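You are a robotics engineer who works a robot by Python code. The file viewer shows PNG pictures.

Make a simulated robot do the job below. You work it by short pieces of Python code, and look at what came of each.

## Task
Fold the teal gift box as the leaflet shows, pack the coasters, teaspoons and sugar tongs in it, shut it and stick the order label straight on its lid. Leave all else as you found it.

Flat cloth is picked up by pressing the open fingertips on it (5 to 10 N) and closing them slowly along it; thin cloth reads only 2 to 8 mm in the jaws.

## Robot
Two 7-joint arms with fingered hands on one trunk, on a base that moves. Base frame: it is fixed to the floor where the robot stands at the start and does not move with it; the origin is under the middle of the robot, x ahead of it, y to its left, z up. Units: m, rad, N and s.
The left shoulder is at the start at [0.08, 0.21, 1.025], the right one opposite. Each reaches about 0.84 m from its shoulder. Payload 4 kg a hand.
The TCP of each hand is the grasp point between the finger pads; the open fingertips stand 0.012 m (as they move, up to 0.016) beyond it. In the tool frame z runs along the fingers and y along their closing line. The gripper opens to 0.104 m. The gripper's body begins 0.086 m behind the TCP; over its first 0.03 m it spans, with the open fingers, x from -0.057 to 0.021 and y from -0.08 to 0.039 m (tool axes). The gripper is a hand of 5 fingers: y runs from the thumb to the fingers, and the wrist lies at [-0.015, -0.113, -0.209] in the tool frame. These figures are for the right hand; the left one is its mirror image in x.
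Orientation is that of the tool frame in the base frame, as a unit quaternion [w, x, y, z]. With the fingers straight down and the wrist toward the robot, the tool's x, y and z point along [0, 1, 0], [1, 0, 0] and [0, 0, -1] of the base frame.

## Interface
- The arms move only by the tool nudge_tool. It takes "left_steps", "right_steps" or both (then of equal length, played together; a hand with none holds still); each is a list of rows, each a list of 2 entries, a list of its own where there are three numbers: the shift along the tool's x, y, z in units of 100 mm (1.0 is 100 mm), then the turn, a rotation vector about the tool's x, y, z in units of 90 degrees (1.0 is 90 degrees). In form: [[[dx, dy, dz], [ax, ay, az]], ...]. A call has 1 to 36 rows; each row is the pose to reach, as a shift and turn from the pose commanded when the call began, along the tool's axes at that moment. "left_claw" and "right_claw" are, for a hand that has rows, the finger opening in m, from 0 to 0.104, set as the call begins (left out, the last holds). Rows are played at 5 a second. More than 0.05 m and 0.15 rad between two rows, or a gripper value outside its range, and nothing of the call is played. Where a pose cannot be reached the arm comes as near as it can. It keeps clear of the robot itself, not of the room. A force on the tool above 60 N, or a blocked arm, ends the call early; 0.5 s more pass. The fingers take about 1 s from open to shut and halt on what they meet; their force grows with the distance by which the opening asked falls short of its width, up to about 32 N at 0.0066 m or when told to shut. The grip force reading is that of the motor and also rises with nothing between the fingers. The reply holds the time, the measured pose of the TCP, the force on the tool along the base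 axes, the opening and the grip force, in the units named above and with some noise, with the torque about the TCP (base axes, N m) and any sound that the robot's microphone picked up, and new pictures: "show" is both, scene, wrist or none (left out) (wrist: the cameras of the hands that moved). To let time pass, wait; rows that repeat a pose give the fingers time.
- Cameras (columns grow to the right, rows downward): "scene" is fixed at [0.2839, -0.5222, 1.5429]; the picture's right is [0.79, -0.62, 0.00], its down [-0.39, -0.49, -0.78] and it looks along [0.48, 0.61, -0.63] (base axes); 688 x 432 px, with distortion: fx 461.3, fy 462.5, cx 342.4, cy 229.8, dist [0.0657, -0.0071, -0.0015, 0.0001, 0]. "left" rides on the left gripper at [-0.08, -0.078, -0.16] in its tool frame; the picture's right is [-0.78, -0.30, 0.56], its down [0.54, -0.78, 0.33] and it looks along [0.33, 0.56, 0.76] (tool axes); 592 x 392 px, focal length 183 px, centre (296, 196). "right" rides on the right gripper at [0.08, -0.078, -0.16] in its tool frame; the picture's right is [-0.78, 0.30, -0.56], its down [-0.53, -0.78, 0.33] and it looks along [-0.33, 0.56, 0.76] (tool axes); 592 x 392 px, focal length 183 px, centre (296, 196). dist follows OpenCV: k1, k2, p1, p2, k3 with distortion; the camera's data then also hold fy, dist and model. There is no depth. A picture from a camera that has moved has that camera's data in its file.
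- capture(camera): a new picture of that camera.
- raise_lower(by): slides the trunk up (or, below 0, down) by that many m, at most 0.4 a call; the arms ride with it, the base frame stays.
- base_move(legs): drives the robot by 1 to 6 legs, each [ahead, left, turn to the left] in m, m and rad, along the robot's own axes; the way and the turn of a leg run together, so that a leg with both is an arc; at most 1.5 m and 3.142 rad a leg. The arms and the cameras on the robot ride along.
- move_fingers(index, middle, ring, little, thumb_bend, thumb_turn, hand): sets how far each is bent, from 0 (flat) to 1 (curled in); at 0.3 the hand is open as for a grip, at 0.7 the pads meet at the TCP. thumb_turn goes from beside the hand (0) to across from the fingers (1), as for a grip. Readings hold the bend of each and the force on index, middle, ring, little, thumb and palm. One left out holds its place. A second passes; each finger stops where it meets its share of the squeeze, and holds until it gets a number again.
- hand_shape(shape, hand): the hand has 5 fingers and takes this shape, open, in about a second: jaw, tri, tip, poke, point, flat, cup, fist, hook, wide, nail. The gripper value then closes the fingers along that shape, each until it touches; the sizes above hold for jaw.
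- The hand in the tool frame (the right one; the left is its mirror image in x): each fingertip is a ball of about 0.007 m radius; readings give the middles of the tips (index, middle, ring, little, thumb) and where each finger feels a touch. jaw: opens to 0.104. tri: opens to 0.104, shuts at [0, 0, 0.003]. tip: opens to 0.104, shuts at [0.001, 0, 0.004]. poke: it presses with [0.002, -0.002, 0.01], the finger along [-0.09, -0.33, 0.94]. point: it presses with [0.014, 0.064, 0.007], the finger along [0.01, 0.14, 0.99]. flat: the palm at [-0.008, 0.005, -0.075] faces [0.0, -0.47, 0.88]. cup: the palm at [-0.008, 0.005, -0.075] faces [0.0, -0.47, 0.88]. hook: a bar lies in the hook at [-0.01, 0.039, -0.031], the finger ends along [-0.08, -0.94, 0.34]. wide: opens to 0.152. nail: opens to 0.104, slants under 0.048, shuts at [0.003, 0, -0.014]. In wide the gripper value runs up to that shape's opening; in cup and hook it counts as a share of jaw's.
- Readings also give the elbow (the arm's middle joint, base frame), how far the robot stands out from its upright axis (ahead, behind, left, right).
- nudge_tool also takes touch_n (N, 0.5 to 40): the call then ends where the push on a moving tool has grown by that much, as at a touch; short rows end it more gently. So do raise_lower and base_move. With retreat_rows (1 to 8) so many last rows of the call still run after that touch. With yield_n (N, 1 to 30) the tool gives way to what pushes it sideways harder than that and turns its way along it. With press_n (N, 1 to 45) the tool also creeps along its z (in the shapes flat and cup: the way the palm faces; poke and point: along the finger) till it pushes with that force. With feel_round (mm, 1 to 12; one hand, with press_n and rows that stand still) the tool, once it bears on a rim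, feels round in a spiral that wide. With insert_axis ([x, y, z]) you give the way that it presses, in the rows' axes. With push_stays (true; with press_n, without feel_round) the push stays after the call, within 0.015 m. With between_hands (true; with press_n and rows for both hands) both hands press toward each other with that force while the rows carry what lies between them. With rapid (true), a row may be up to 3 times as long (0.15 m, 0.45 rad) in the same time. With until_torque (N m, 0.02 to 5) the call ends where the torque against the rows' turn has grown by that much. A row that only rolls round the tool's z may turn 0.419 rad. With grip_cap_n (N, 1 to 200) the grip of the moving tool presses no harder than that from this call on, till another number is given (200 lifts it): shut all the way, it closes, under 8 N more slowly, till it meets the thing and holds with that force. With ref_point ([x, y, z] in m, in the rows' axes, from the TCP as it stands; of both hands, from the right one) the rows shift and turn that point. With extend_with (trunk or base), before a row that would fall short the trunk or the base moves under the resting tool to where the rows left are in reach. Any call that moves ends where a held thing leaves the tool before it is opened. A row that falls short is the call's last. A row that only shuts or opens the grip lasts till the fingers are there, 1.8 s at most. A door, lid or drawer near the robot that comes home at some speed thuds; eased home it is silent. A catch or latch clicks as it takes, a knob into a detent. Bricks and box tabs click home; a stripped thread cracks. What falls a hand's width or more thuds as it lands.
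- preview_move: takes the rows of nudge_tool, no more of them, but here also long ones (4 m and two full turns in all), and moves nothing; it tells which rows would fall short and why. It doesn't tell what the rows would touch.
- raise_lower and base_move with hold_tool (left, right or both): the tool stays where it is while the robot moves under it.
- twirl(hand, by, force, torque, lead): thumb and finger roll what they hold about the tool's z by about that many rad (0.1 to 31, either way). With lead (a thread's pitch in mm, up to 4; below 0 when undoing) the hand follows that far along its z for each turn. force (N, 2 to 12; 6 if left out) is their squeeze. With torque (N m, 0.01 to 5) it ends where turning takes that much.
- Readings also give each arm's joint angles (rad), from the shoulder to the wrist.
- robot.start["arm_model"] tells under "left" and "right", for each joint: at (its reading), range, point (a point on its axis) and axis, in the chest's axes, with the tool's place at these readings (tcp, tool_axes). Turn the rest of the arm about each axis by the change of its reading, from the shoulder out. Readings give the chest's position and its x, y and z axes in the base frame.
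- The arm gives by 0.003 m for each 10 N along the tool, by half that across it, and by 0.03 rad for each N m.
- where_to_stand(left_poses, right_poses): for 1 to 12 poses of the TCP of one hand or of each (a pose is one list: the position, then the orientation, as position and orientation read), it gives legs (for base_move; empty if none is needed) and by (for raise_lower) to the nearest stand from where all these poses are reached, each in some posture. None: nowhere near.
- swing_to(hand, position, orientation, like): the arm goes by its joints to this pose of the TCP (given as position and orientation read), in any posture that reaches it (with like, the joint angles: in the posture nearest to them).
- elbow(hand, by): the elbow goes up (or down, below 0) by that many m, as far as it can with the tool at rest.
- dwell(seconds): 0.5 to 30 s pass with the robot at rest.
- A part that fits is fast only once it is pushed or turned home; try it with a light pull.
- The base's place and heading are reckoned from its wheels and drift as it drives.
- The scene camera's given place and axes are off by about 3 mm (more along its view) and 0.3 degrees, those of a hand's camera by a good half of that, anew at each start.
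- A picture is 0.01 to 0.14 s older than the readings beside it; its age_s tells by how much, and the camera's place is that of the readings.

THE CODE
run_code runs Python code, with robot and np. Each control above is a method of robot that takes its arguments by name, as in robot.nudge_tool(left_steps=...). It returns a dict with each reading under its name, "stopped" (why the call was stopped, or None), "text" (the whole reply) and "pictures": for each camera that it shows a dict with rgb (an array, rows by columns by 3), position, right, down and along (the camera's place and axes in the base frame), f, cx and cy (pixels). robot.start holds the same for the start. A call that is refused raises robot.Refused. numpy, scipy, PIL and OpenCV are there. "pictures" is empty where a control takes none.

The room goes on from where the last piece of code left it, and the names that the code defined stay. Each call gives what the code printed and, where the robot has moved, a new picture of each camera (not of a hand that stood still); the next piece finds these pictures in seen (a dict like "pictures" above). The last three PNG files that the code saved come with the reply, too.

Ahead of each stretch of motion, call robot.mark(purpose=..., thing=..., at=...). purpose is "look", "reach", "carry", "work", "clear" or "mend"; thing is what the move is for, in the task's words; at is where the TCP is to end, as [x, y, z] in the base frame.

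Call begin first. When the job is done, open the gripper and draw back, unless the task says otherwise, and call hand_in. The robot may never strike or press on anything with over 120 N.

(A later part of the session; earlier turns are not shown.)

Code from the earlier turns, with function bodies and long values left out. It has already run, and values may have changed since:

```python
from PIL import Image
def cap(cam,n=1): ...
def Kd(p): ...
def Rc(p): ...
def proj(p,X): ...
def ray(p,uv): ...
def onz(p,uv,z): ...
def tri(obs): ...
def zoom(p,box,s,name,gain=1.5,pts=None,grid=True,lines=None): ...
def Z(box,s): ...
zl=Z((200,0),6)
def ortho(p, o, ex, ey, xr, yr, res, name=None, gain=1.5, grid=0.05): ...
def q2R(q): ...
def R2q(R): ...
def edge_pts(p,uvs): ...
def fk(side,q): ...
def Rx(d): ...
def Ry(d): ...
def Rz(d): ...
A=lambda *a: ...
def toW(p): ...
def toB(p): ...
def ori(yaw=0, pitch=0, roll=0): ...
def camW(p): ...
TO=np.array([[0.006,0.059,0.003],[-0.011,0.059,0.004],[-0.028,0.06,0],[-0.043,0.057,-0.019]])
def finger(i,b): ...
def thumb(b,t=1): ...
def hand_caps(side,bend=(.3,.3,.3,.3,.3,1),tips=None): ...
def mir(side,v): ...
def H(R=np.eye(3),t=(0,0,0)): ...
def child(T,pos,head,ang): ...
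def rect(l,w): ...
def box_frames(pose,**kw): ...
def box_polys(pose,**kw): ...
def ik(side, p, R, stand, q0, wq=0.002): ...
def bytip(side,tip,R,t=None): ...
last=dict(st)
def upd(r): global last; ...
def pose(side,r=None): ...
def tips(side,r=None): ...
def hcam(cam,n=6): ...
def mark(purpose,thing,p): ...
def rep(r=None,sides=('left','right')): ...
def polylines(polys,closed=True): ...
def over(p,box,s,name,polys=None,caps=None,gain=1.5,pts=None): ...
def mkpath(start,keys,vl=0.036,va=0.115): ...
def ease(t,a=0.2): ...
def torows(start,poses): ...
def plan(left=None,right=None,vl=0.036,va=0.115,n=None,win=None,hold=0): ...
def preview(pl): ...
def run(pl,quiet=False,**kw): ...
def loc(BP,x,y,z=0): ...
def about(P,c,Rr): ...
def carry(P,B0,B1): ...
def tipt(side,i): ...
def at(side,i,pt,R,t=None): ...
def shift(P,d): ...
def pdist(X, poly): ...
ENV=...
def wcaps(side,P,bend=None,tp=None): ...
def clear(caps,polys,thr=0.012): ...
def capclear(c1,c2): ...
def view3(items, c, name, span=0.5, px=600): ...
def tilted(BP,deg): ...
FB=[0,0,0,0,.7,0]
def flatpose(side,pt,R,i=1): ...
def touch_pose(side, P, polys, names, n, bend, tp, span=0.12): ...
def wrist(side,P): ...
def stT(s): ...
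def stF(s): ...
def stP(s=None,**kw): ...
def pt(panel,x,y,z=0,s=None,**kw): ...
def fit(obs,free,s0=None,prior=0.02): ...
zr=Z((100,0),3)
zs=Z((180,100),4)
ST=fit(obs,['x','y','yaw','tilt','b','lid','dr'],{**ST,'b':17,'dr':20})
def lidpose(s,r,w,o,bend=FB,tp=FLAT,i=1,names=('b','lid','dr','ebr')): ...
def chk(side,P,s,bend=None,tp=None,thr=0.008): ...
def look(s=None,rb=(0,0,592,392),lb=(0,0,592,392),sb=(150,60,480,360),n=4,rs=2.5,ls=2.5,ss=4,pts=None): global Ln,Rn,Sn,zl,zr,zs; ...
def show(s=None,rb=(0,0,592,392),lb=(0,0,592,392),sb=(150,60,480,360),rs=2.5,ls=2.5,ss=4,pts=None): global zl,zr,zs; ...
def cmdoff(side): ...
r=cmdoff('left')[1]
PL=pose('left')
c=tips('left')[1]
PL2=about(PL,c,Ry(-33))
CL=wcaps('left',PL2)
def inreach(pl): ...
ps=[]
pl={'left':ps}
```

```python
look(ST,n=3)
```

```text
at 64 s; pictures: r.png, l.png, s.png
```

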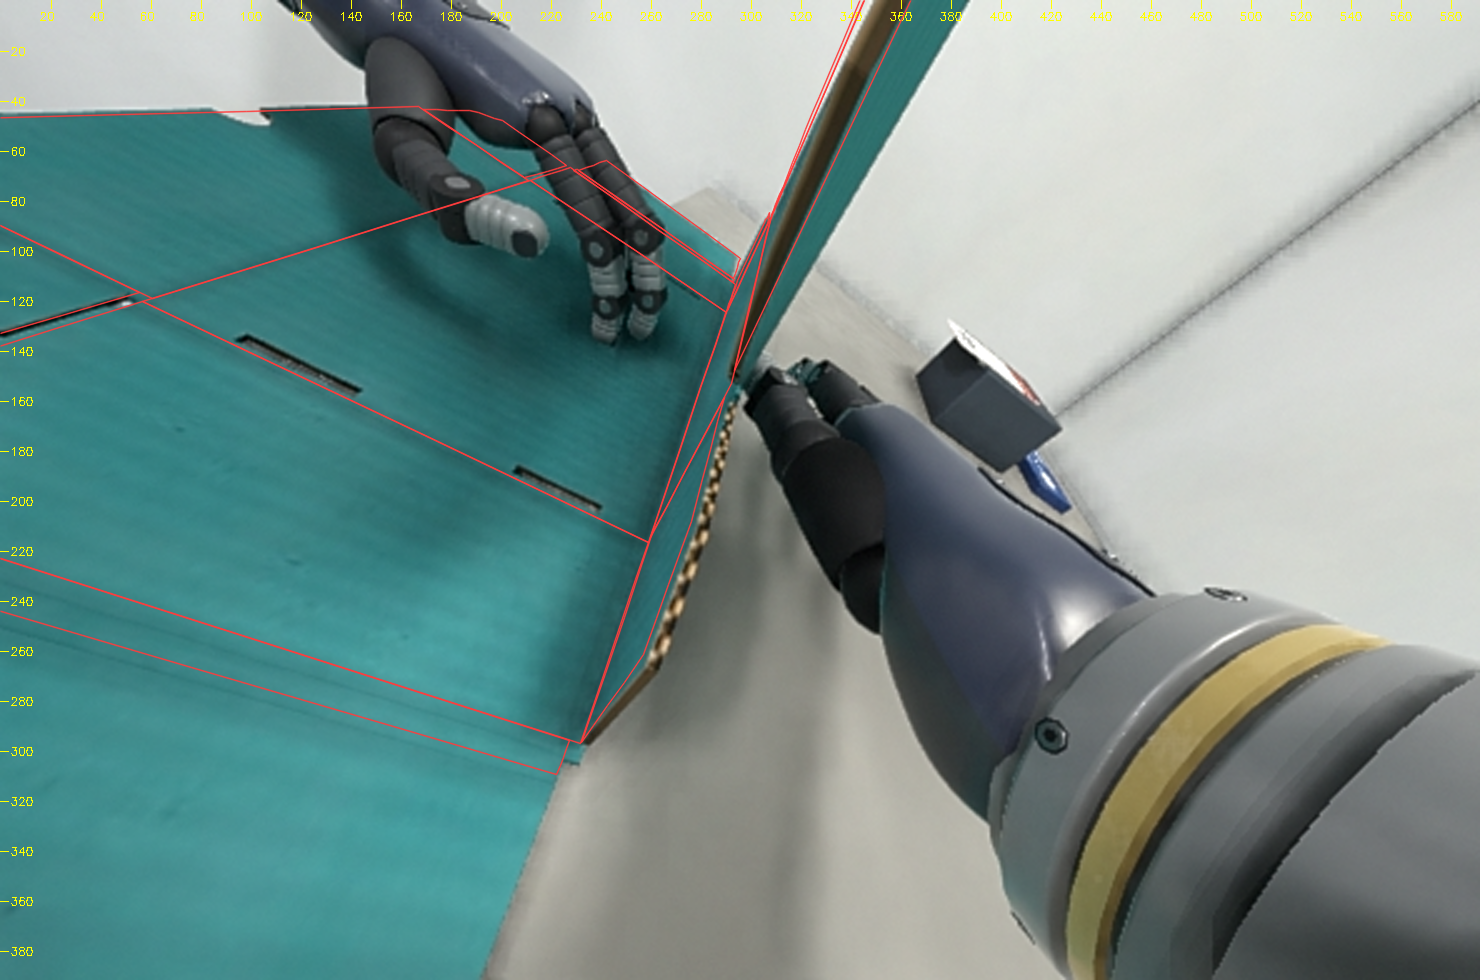

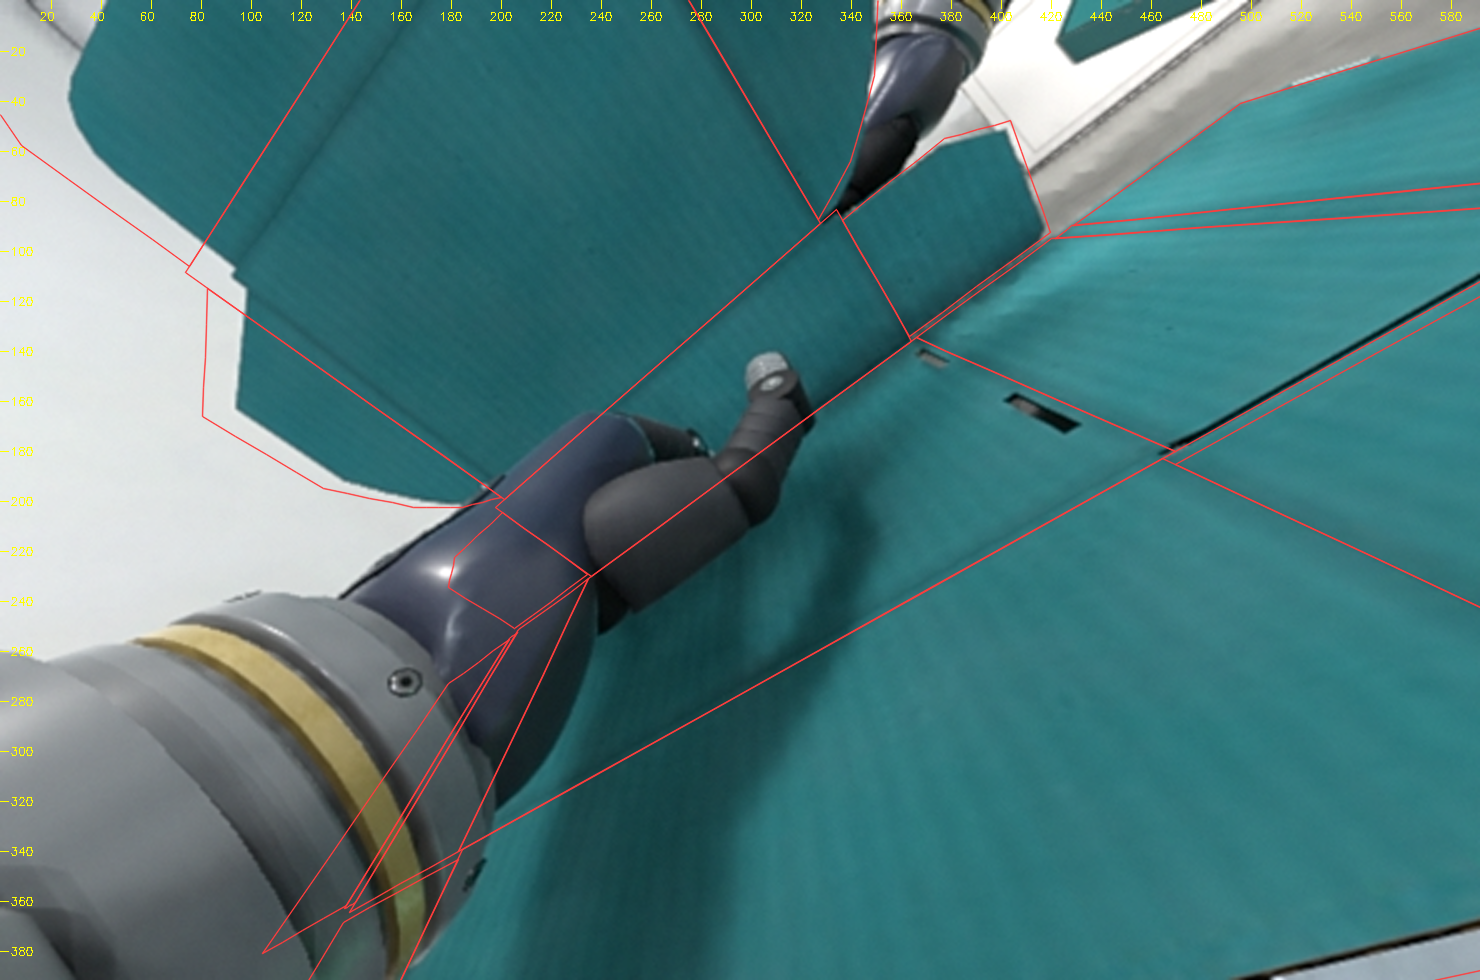

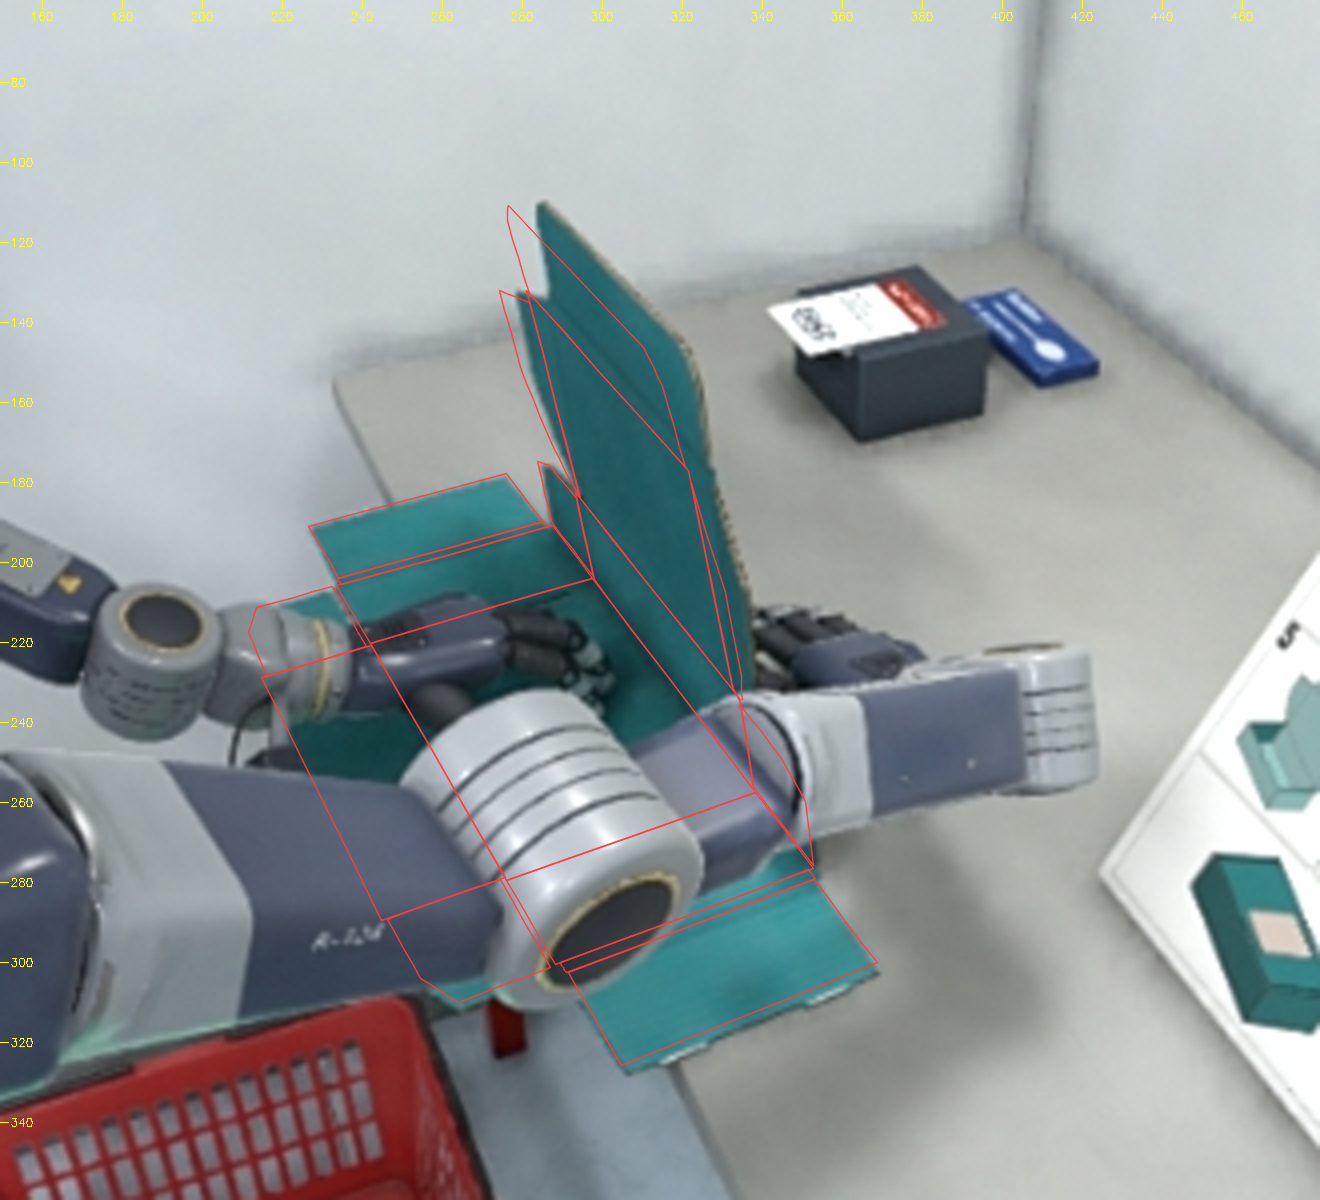

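```python
RT=np.array(last['right_fingertips']); print(RT)
KR=[]
for b_,l_,r_,w_,o in [(108,2,0.064,-0.04,(89,18,5)),(121,2,0.064,-0.04,(89,17,0)),(132,2,0.064,-0.04,(89,16,-5))]:
    s={**ST,'b':b_,'lid':l_}
    P,who,rw=lidpose(s,r_,w_,o,tp=RT,i=4); KR.append(P); print(who,P[0]+P[1]@RT[4])
pl=plan(right=KR,vl=0.012,va=0.08,hold=2)
pl['left']=[shift(pose('left'),(0,0,-0.0025))]*len(pl['right'])
assert inreach(pl)
mark('work','teal gift box back wall',KR[-1][0])
run(pl)
look({**ST,'b':134,'lid':2})
```

```text
[[ 0.0127  0.0954 -0.0253]
 [-0.0104  0.1052 -0.02  ]
 [-0.0318  0.0978 -0.0237]
 [-0.0541  0.0731 -0.0333]
 [ 0.0393  0.0564 -0.0466]]
th/b [0.7088 0.3649 0.8646]
th/b [0.6949 0.364  0.8601]
th/b [0.6842 0.3633 0.854 ]
t 65.6 stopped: None []
right p [0.7318 0.3239 0.7978] F [ 4.8 -1.1  1.8] ff [0.0, 0.0, 0.0, 0.1, 4.0, 0.0] bend [0.01, 0.0, 0.0, 0.02, 0.72, 0.0] w 0.0962 q [-0.49  0.78  0.23  0.74  0.76 -1.24 -1.52]
left p [0.6257 0.427  0.7879] F [-5.6  0.2  8.7] ff [10.3, 1.4, 0.1, 0.0, 0.1, 0.0] bend [0.45, 0.35, 0.46, 0.45, 0.95, 0.17] w 0.0582 q [ 1.85  0.9  -2.55  1.86 -1.1  -0.61  1.88]
["left joints allow a turn about the tool's z of: [1.571, -0.175]", "right joints allow a turn about the tool's z of: [2.967, -0.524]"]
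 err right [ 1.3 -0.2  0.5] mm [ 0.3 -0.  -0.3] rows 7
 err left [ 0.  -1.3 -1. ] mm [-0.1 -0.4 -0.2] rows 7
at 66 s; pictures: scene, right, r.png, l.png, s.png
```

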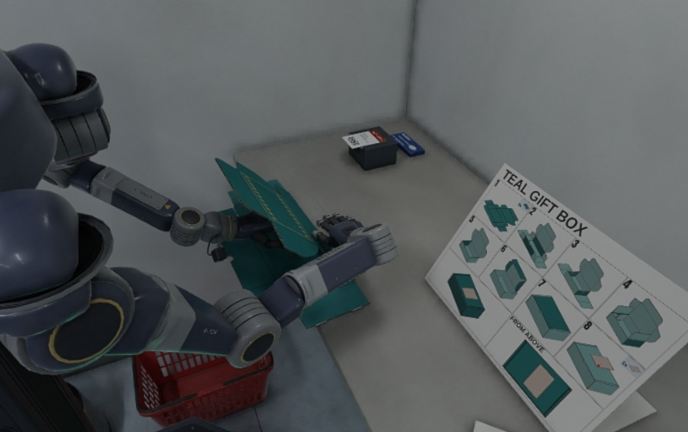

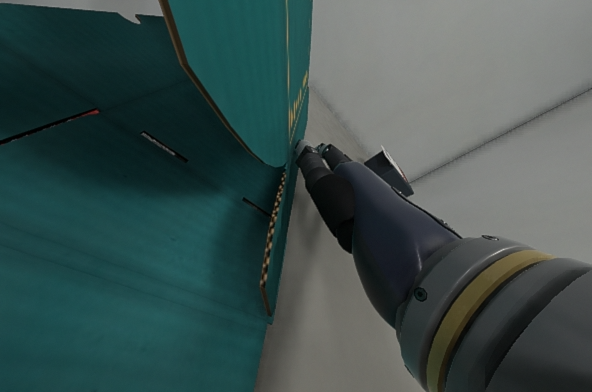

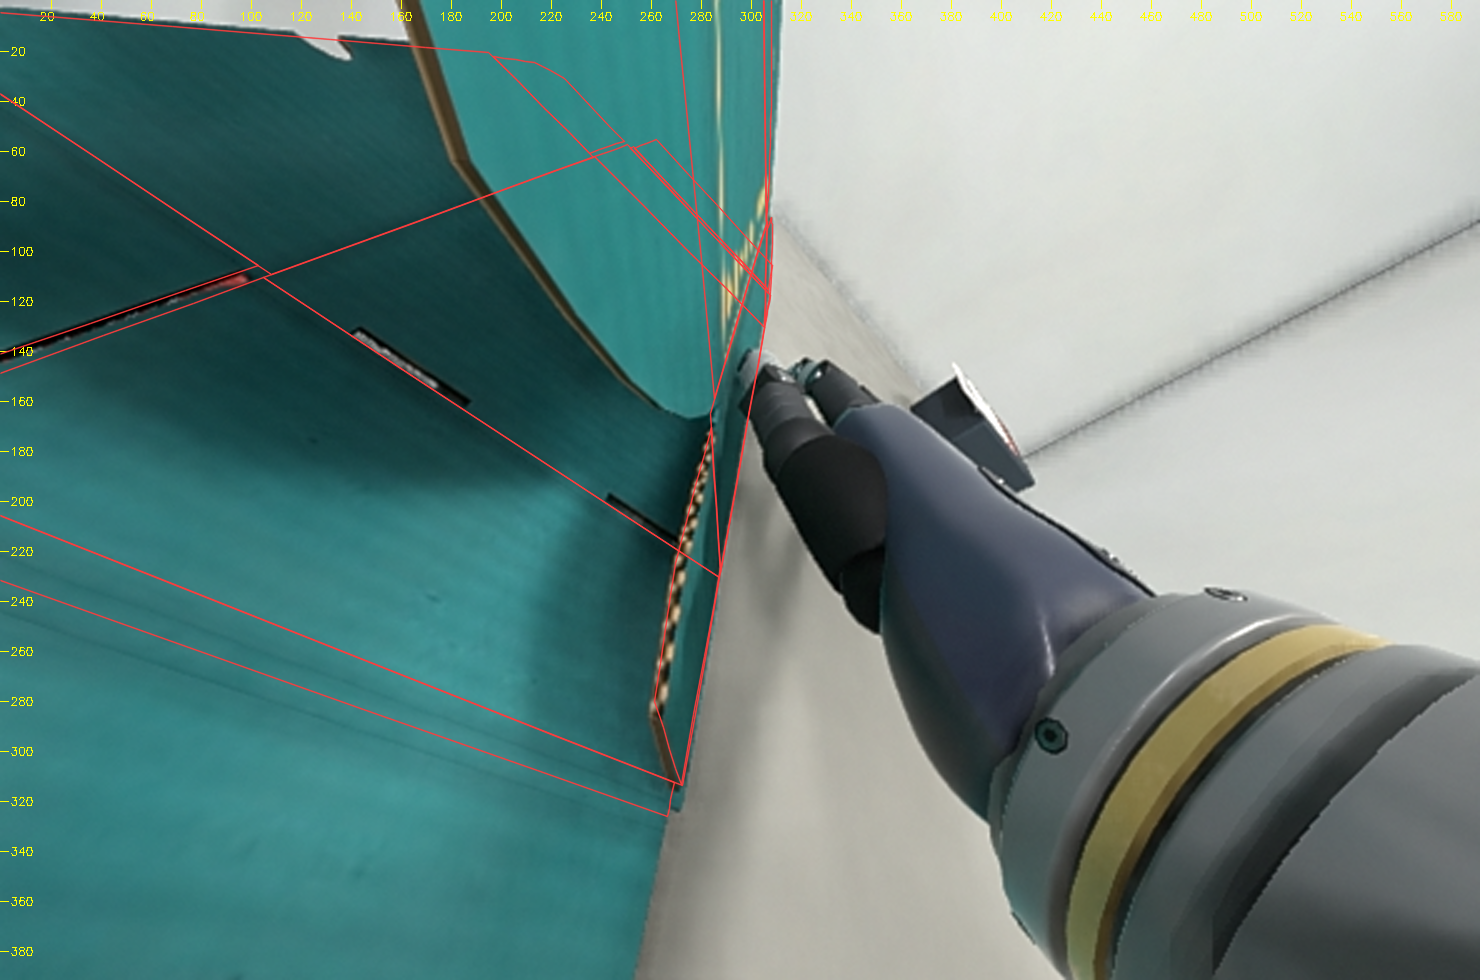

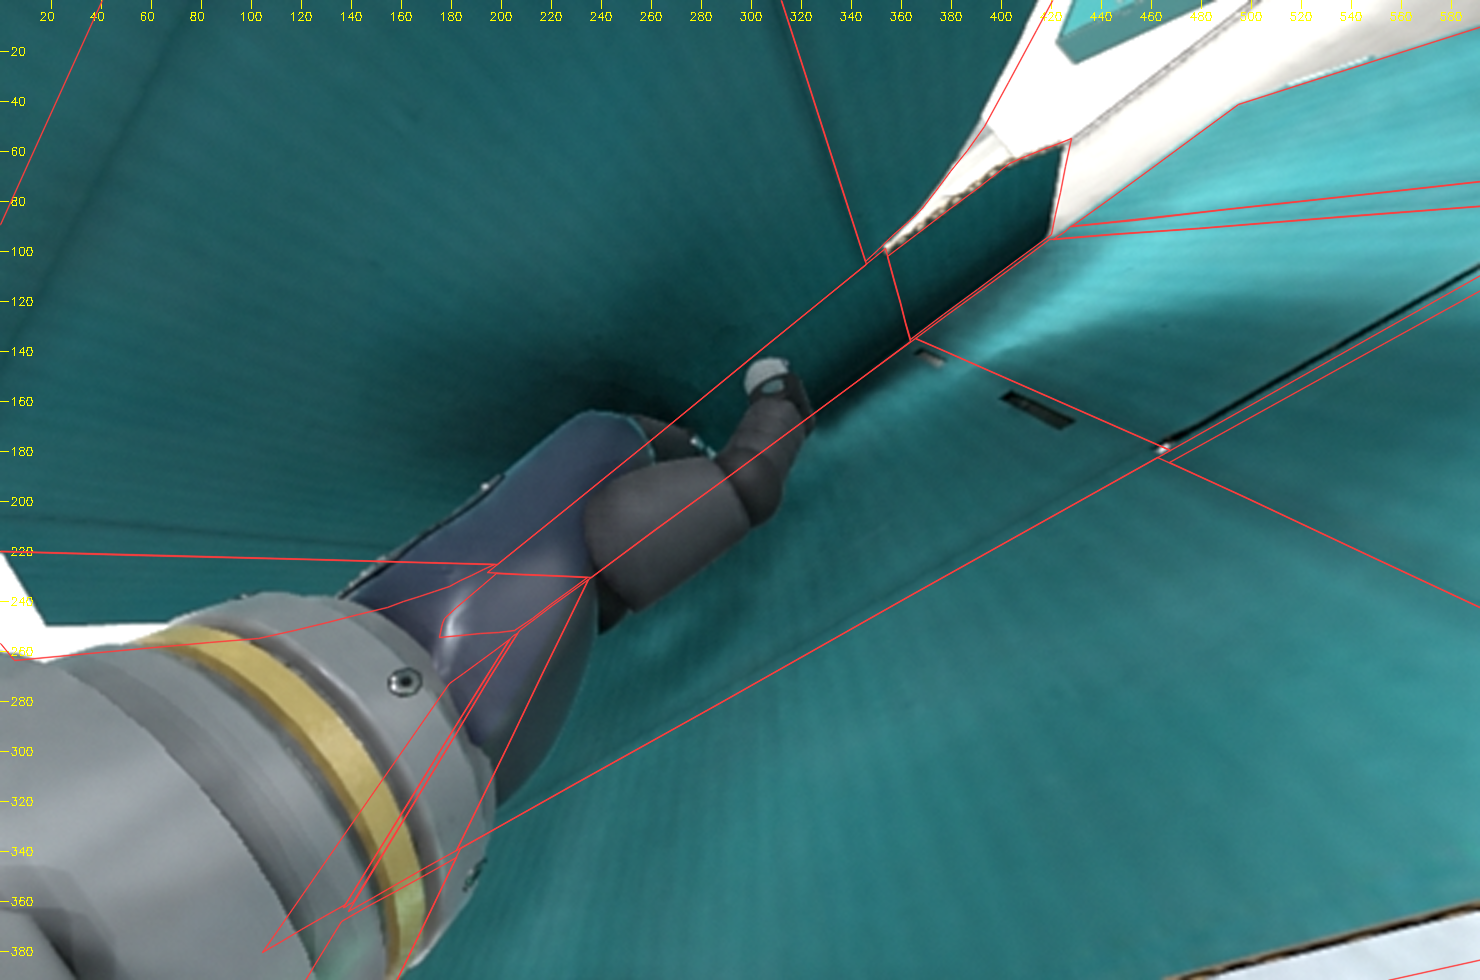

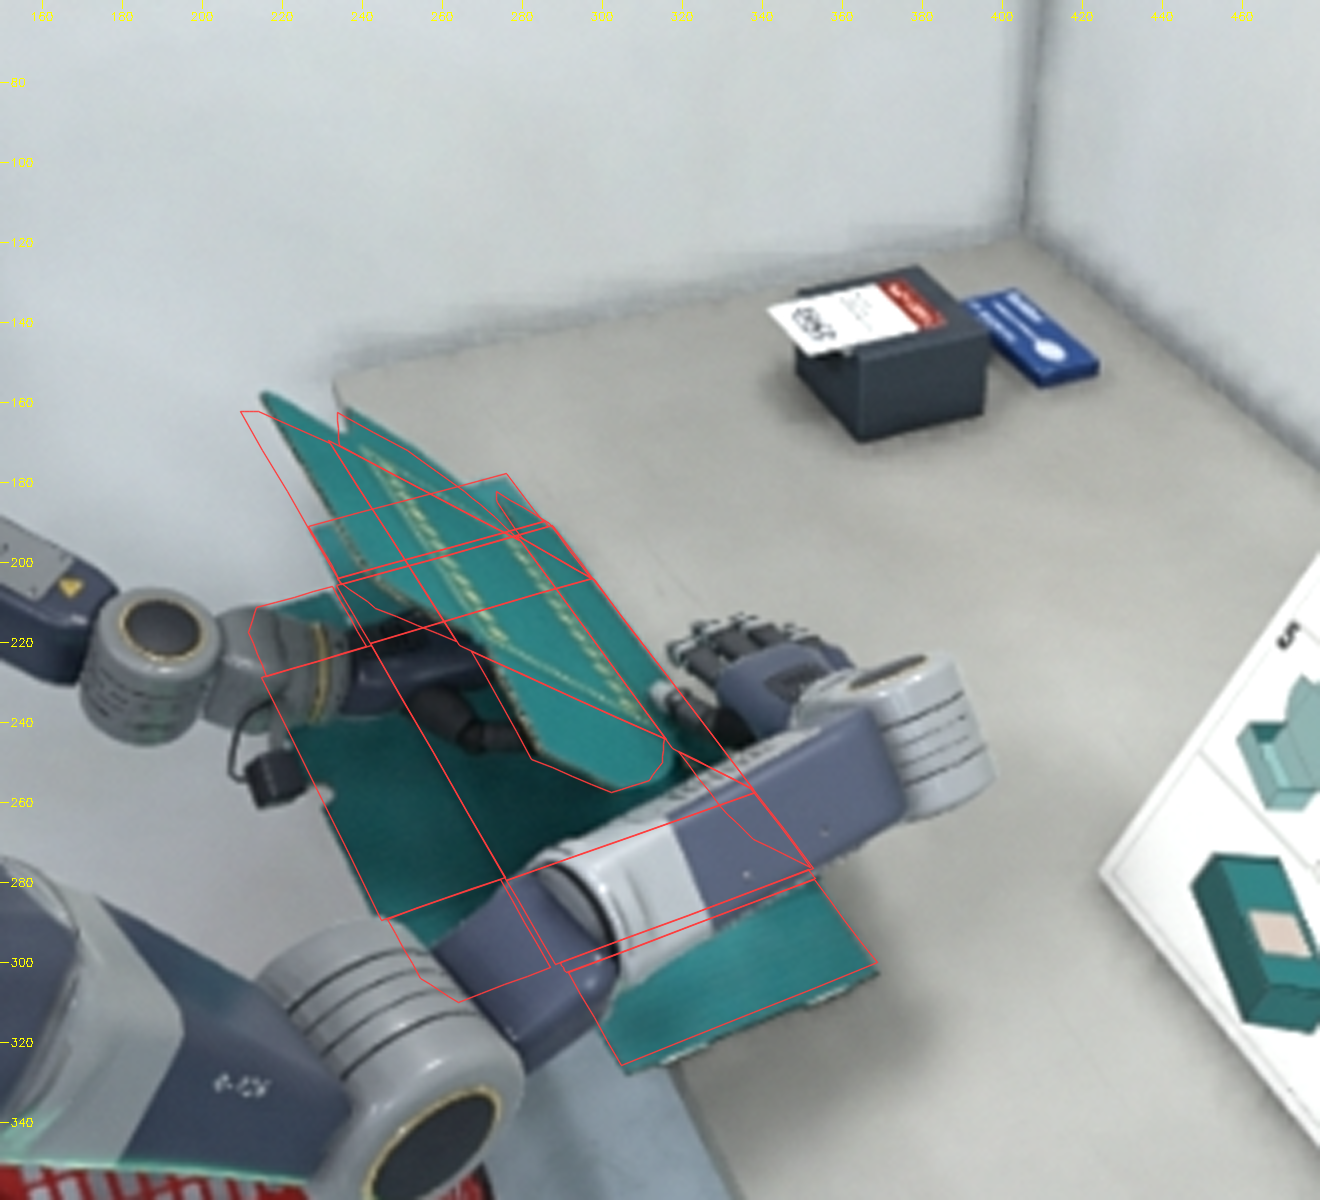

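```python
def fp(side,i,p,o,t=None):
    R=ori(*o); return (np.array(p,float)-R@(tipt(side,i) if t is None else t),R)
KR=[fp('right',4,(0.712,0.358,0.868),(90,14,0)),fp('right',4,(0.738,0.338,0.874),(86,8,0)),fp('right',4,(0.748,0.27,0.878),(80,4,0)),fp('right',4,(0.735,0.165,0.885),(70,2,0))]
pl=plan(right=KR,vl=0.022,va=0.1)
for P in pl['right'][3:]: print(chk('right',P,{**ST,'b':86},thr=0.008))
assert inreach(pl)
mark('clear','teal gift box back wall',KR[-1][0])
run(pl)
ST.update(b=88,lid=0)
look(ST)
```

```text
({'th/b': -1, 'th/lid': -1, 'th/dr': 1, 'th/ebr': 7}, array([-0.41,  0.92,  0.19,  0.6 ,  0.64, -1.27, -1.36]), np.float64(0.0))
({'th/lid': 4, 'th/b': 4, 'th/dr': 4, 'th/ebr': 7}, array([-0.39,  0.9 ,  0.18,  0.66,  0.6 , -1.31, -1.31]), np.float64(0.0))
({'th/ebr': 7}, array([-0.37,  0.87,  0.19,  0.73,  0.57, -1.34, -1.28]), np.float64(0.0))
({}, array([-0.35,  0.84,  0.19,  0.8 ,  0.55, -1.38, -1.26]), np.float64(0.0))
({}, array([-0.32,  0.82,  0.2 ,  0.86,  0.53, -1.42, -1.24]), np.float64(0.0))
({}, array([-0.3 ,  0.79,  0.21,  0.92,  0.52, -1.45, -1.23]), np.float64(0.0))
({}, array([-0.28,  0.76,  0.23,  0.98,  0.5 , -1.48, -1.22]), np.float64(0.0))
({}, array([-0.26,  0.72,  0.25,  1.05,  0.49, -1.52, -1.21]), np.float64(0.0))
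({}, array([-0.24,  0.69,  0.27,  1.12,  0.48, -1.55, -1.2 ]), np.float64(0.0))
({}, array([-0.23,  0.66,  0.28,  1.17,  0.47, -1.58, -1.2 ]), np.float64(0.0))
({}, array([-0.22,  0.64,  0.29,  1.2 ,  0.47, -1.59, -1.2 ]), np.float64(0.0))
({}, array([-0.22,  0.64,  0.3 ,  1.22,  0.47, -1.6 , -1.19]), np.float64(0.0))
t 69.1 stopped: None []
right p [0.7508 0.1    0.836 ] F [-0.3 -0.5  0.2] ff [0.0, 0.1, 0.0, 0.1, 0.0, 0.0] bend [0.01, 0.0, 0.0, 0.01, 0.32, 0.0] w 0.0962 q [-0.16  0.62  0.21  1.22  0.52 -1.58 -1.18]
["right joints allow a turn about the tool's z of: [3.491, -1.396]"]
 err right [-1.  -0.4  0.3] mm [ 0.1 -0.7  0.5] rows 15
at 69 s; pictures: scene, right, r.png, l.png, s.png
```

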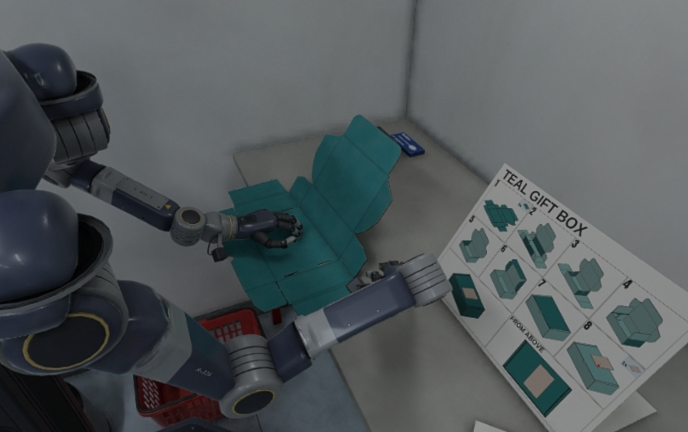

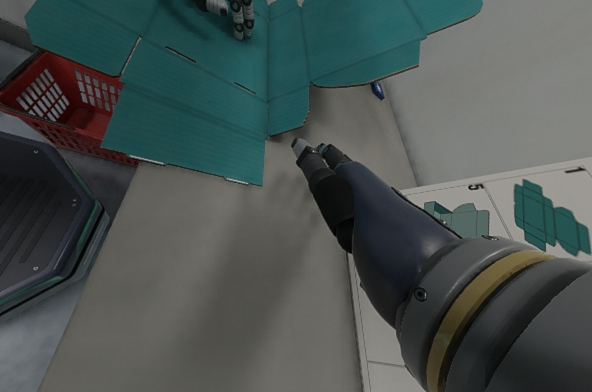

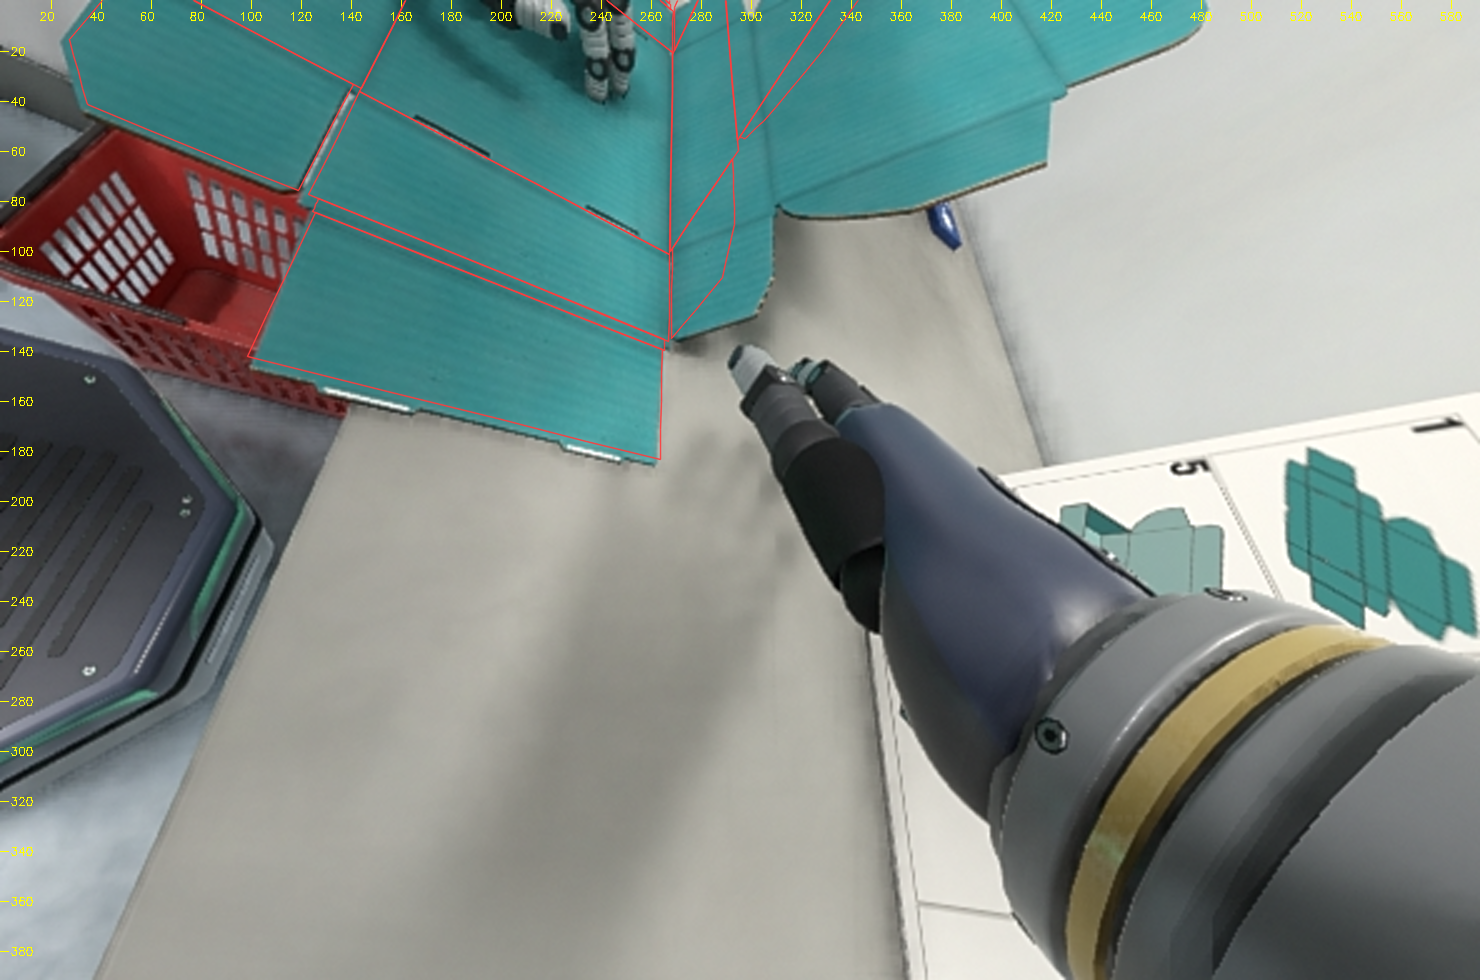

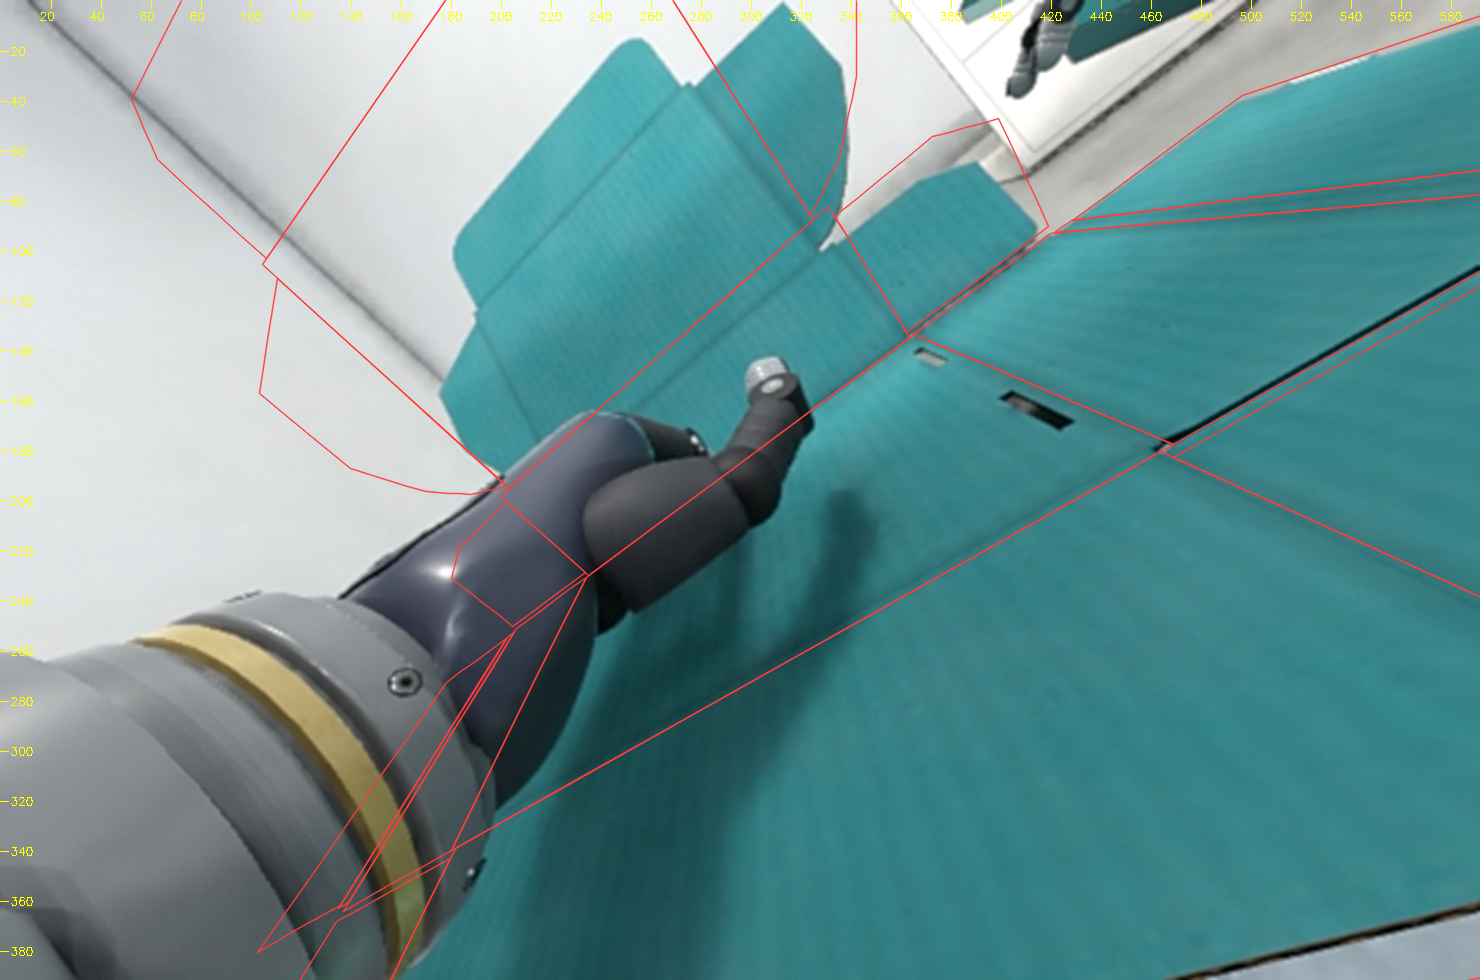

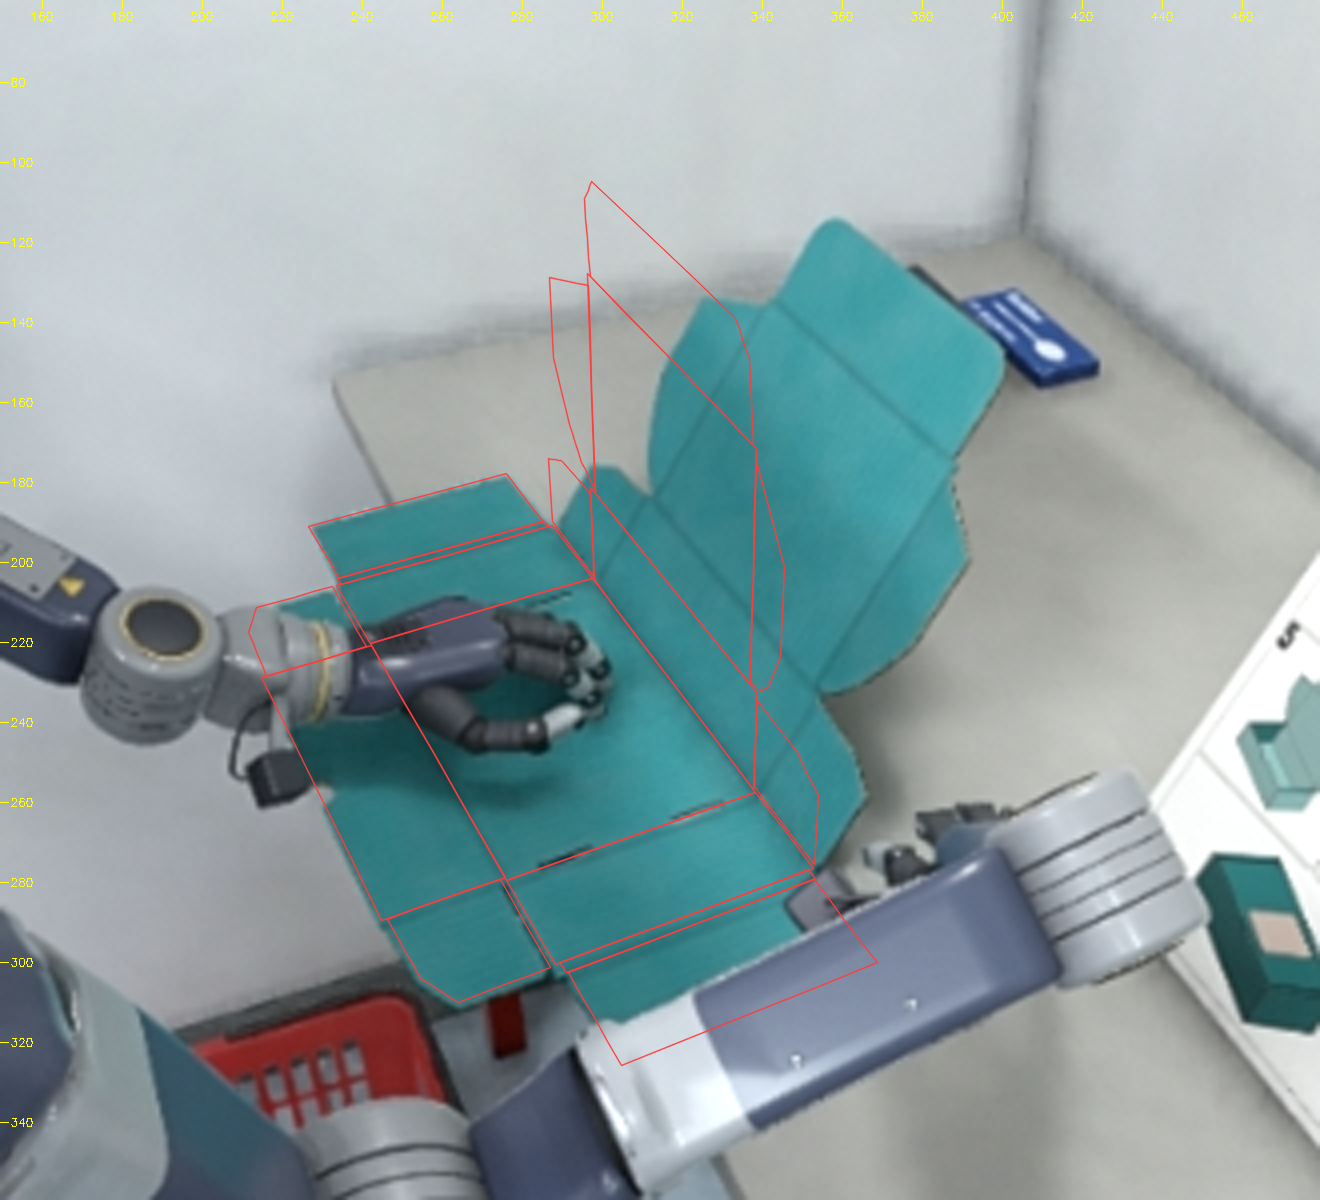

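```python
obs=[(Rn,'lid',(0,-.112),zr(776,206)),(Rn,'lid',(.156,-.112),zr(1066,95)),(Rn,'dr',(.065,.125),zr(1046,163)),(Rn,'ebr',(.075,.055),zr(756,313)),(Rn,'floor',(.079,-.123),zr(672,252)),
(Ln,'lid',(.156,.112),zl(476,313)),(Ln,'lid',(.156,-.112),zl(689,83)),(Ln,'lid',(0,-.112),zl(822,249)),(Ln,'dl',(.065,-.125),zl(440,392)),(Ln,'dr',(.065,.125),zl(783,2)),(Ln,'floor',(-.079,-.123),zl(1163,450)),(Ln,'floor',(.079,-.123),zl(912,335)),
(Sn,'lid',(.156,.112),zs(775,302)),(Sn,'lid',(.156,-.112),zs(955,462)),(Sn,'lid',(0,.112),zs(654,498)),(Sn,'dl',(.065,-.125),zs(703,297)),(Sn,'lid',(0,-.112),zs(820,693))]
ST=fit(obs,['x','y','yaw','b','lid','dr','dl'],{**ST,'b':52,'lid':2,'dr':5})
def ppose(side,s,panel,xy,o,i,bend,tp,names=None,sgn=1):
    T=stF(s)[panel][0]; R=ori(o[0]+s['yaw'],o[1],o[2]); X=T[:3,:3]@A(xy[0],xy[1],0)+T[:3,3]
    P,who,Xc=touch_pose(side,(X-R@tp[i],R),stP(s),list(names or [panel]),sgn*T[:3,2],bend,tp,span=0.05)
    return P,who,np.round((T[:3,:3].T@(Xc-T[:3,3]))[:2],3)
LB=[.3,.3,.3,.3,.95,.17]; LT=np.vstack([TO*A(-1,1,1),np.array(last['left_fingertips'])[4]])
PH=(pt('floor',0.01,0.055,0.009)-ori(0,-15)@LT[1],ori(0,-15)); CL=wcaps('left',PH,LB,LT)
print('holder',chk('left',PH,ST,LB,LT,0.02))
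RT=np.array(last['right_fingertips'])
KF=[];ims=[]
for f_,r_,o in [(0,0.052,(30,18,0)),(25,0.054,(30,16,0)),(55,0.056,(30,12,0)),(90,0.056,(30,8,0)),(125,0.056,(30,4,0)),(150,0.056,(30,0,0)),(174,0.054,(30,-4,0))]:
    s={**ST,'f':f_}
    P,who,xy=ppose('right',s,'f',(r_,0.052),o,1,FB,RT,['f','efr']); KF.append(P); C=wcaps('right',P,FB,RT)
    print(f_,who,xy,*chk('right',P,s,FB,RT,0.01),capclear(C,CL),clear(CL,{k:v for k,v in stP(s).items() if k!='floor'},0.015),np.round(wrist('right',P),2))
    if f_ in(0,174): ims.append(view3([C,CL,ENV,stP(s)],A(0.55,0.36,0.92),None,0.6))
Image.fromarray(np.vstack(ims)).save('s.png')
```

```text
{'x': 0.6376, 'y': 0.4342, 'yaw': 3.4, 'b': 51.3, 'lid': 3.1, 'dr': 15.1, 'dl': 0.3}
res [1.1 2.2 1.2 1.2 1.5 1.1 1.5 2.3 1.5 1.9 1.2 0.2 1.9 1.1 0.8 1.6 3. ]
holder ({'f1/floor': 2, 'f0/floor': 3, 'f1/table': 3, 'f0/table': 4, 'f2/floor': 6, 'f2/table': 7}, array([ 0.95,  1.91, -2.55,  1.93,  0.87, -0.37,  1.46]), np.float64(0.0002))
0 f2/f [0.076 0.089] {'f2/f': 0, 'f3/f': 0, 'f1/f': 3, 'f3/efr': 5} [-0.89 -0.08 -0.6   1.54 -0.94 -0.98  1.24] 0.0001 (np.float64(0.147), 'f1/th') {} [0.29 0.22 0.89]
25 f2/f [0.073 0.084] {'f2/f': 0, 'f3/f': 1, 'f1/f': 3, 'f3/efr': 6} [-0.89 -0.07 -0.61  1.67 -0.83 -1.1   1.1 ] 0.0001 (np.float64(0.132), 'f1/th') {} [0.29 0.23 0.93]
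55 f2/f [0.056 0.075] {'f2/f': 0, 'f1/f': 4, 'f3/f': 5} [-0.91  0.   -0.55  1.78 -0.66 -1.23  0.93] 0.0001 (np.float64(0.11), 'f1/th') {} [0.31 0.23 0.98]
90 f2/f [0.059 0.074] {'f2/f': 0, 'f1/f': 4, 'f3/f': 9} [-0.93  0.1  -0.42  1.81 -0.5  -1.33  0.76] 0.0001 (np.float64(0.081), 'f1/th') {} [0.35 0.24 1.01]
125 f2/f [0.061 0.074] {'f2/f': 0, 'f1/f': 2} [-0.92  0.18 -0.3   1.76 -0.36 -1.35  0.63] 0.0001 (np.float64(0.054), 'f1/th') {} [0.4  0.25 1.03]
150 f1/f [0.056 0.052] {'f1/f': 0, 'f2/f': 1} [-0.92  0.24 -0.23  1.69 -0.28 -1.37  0.55] 0.0001 (np.float64(0.047), 'f1/th') {} [0.43 0.26 1.02]
174 f1/f [0.054 0.052] {'f1/f': 0, 'f2/f': 4, 'f1/floor': 6, 'f1/table': 7, 'f1/tedge': 7, 'f0/f': 8, 'f2/floor': 10} [-0.92  0.28 -0.18  1.61 -0.23 -1.39  0.51] 0.0001 (np.float64(0.055), 'f0/th') {'f0/f': 10, 'f1/f': 10, 'f2/f': 14} [0.45 0.26 1.02]
at 69 s; pictures: s.png
```

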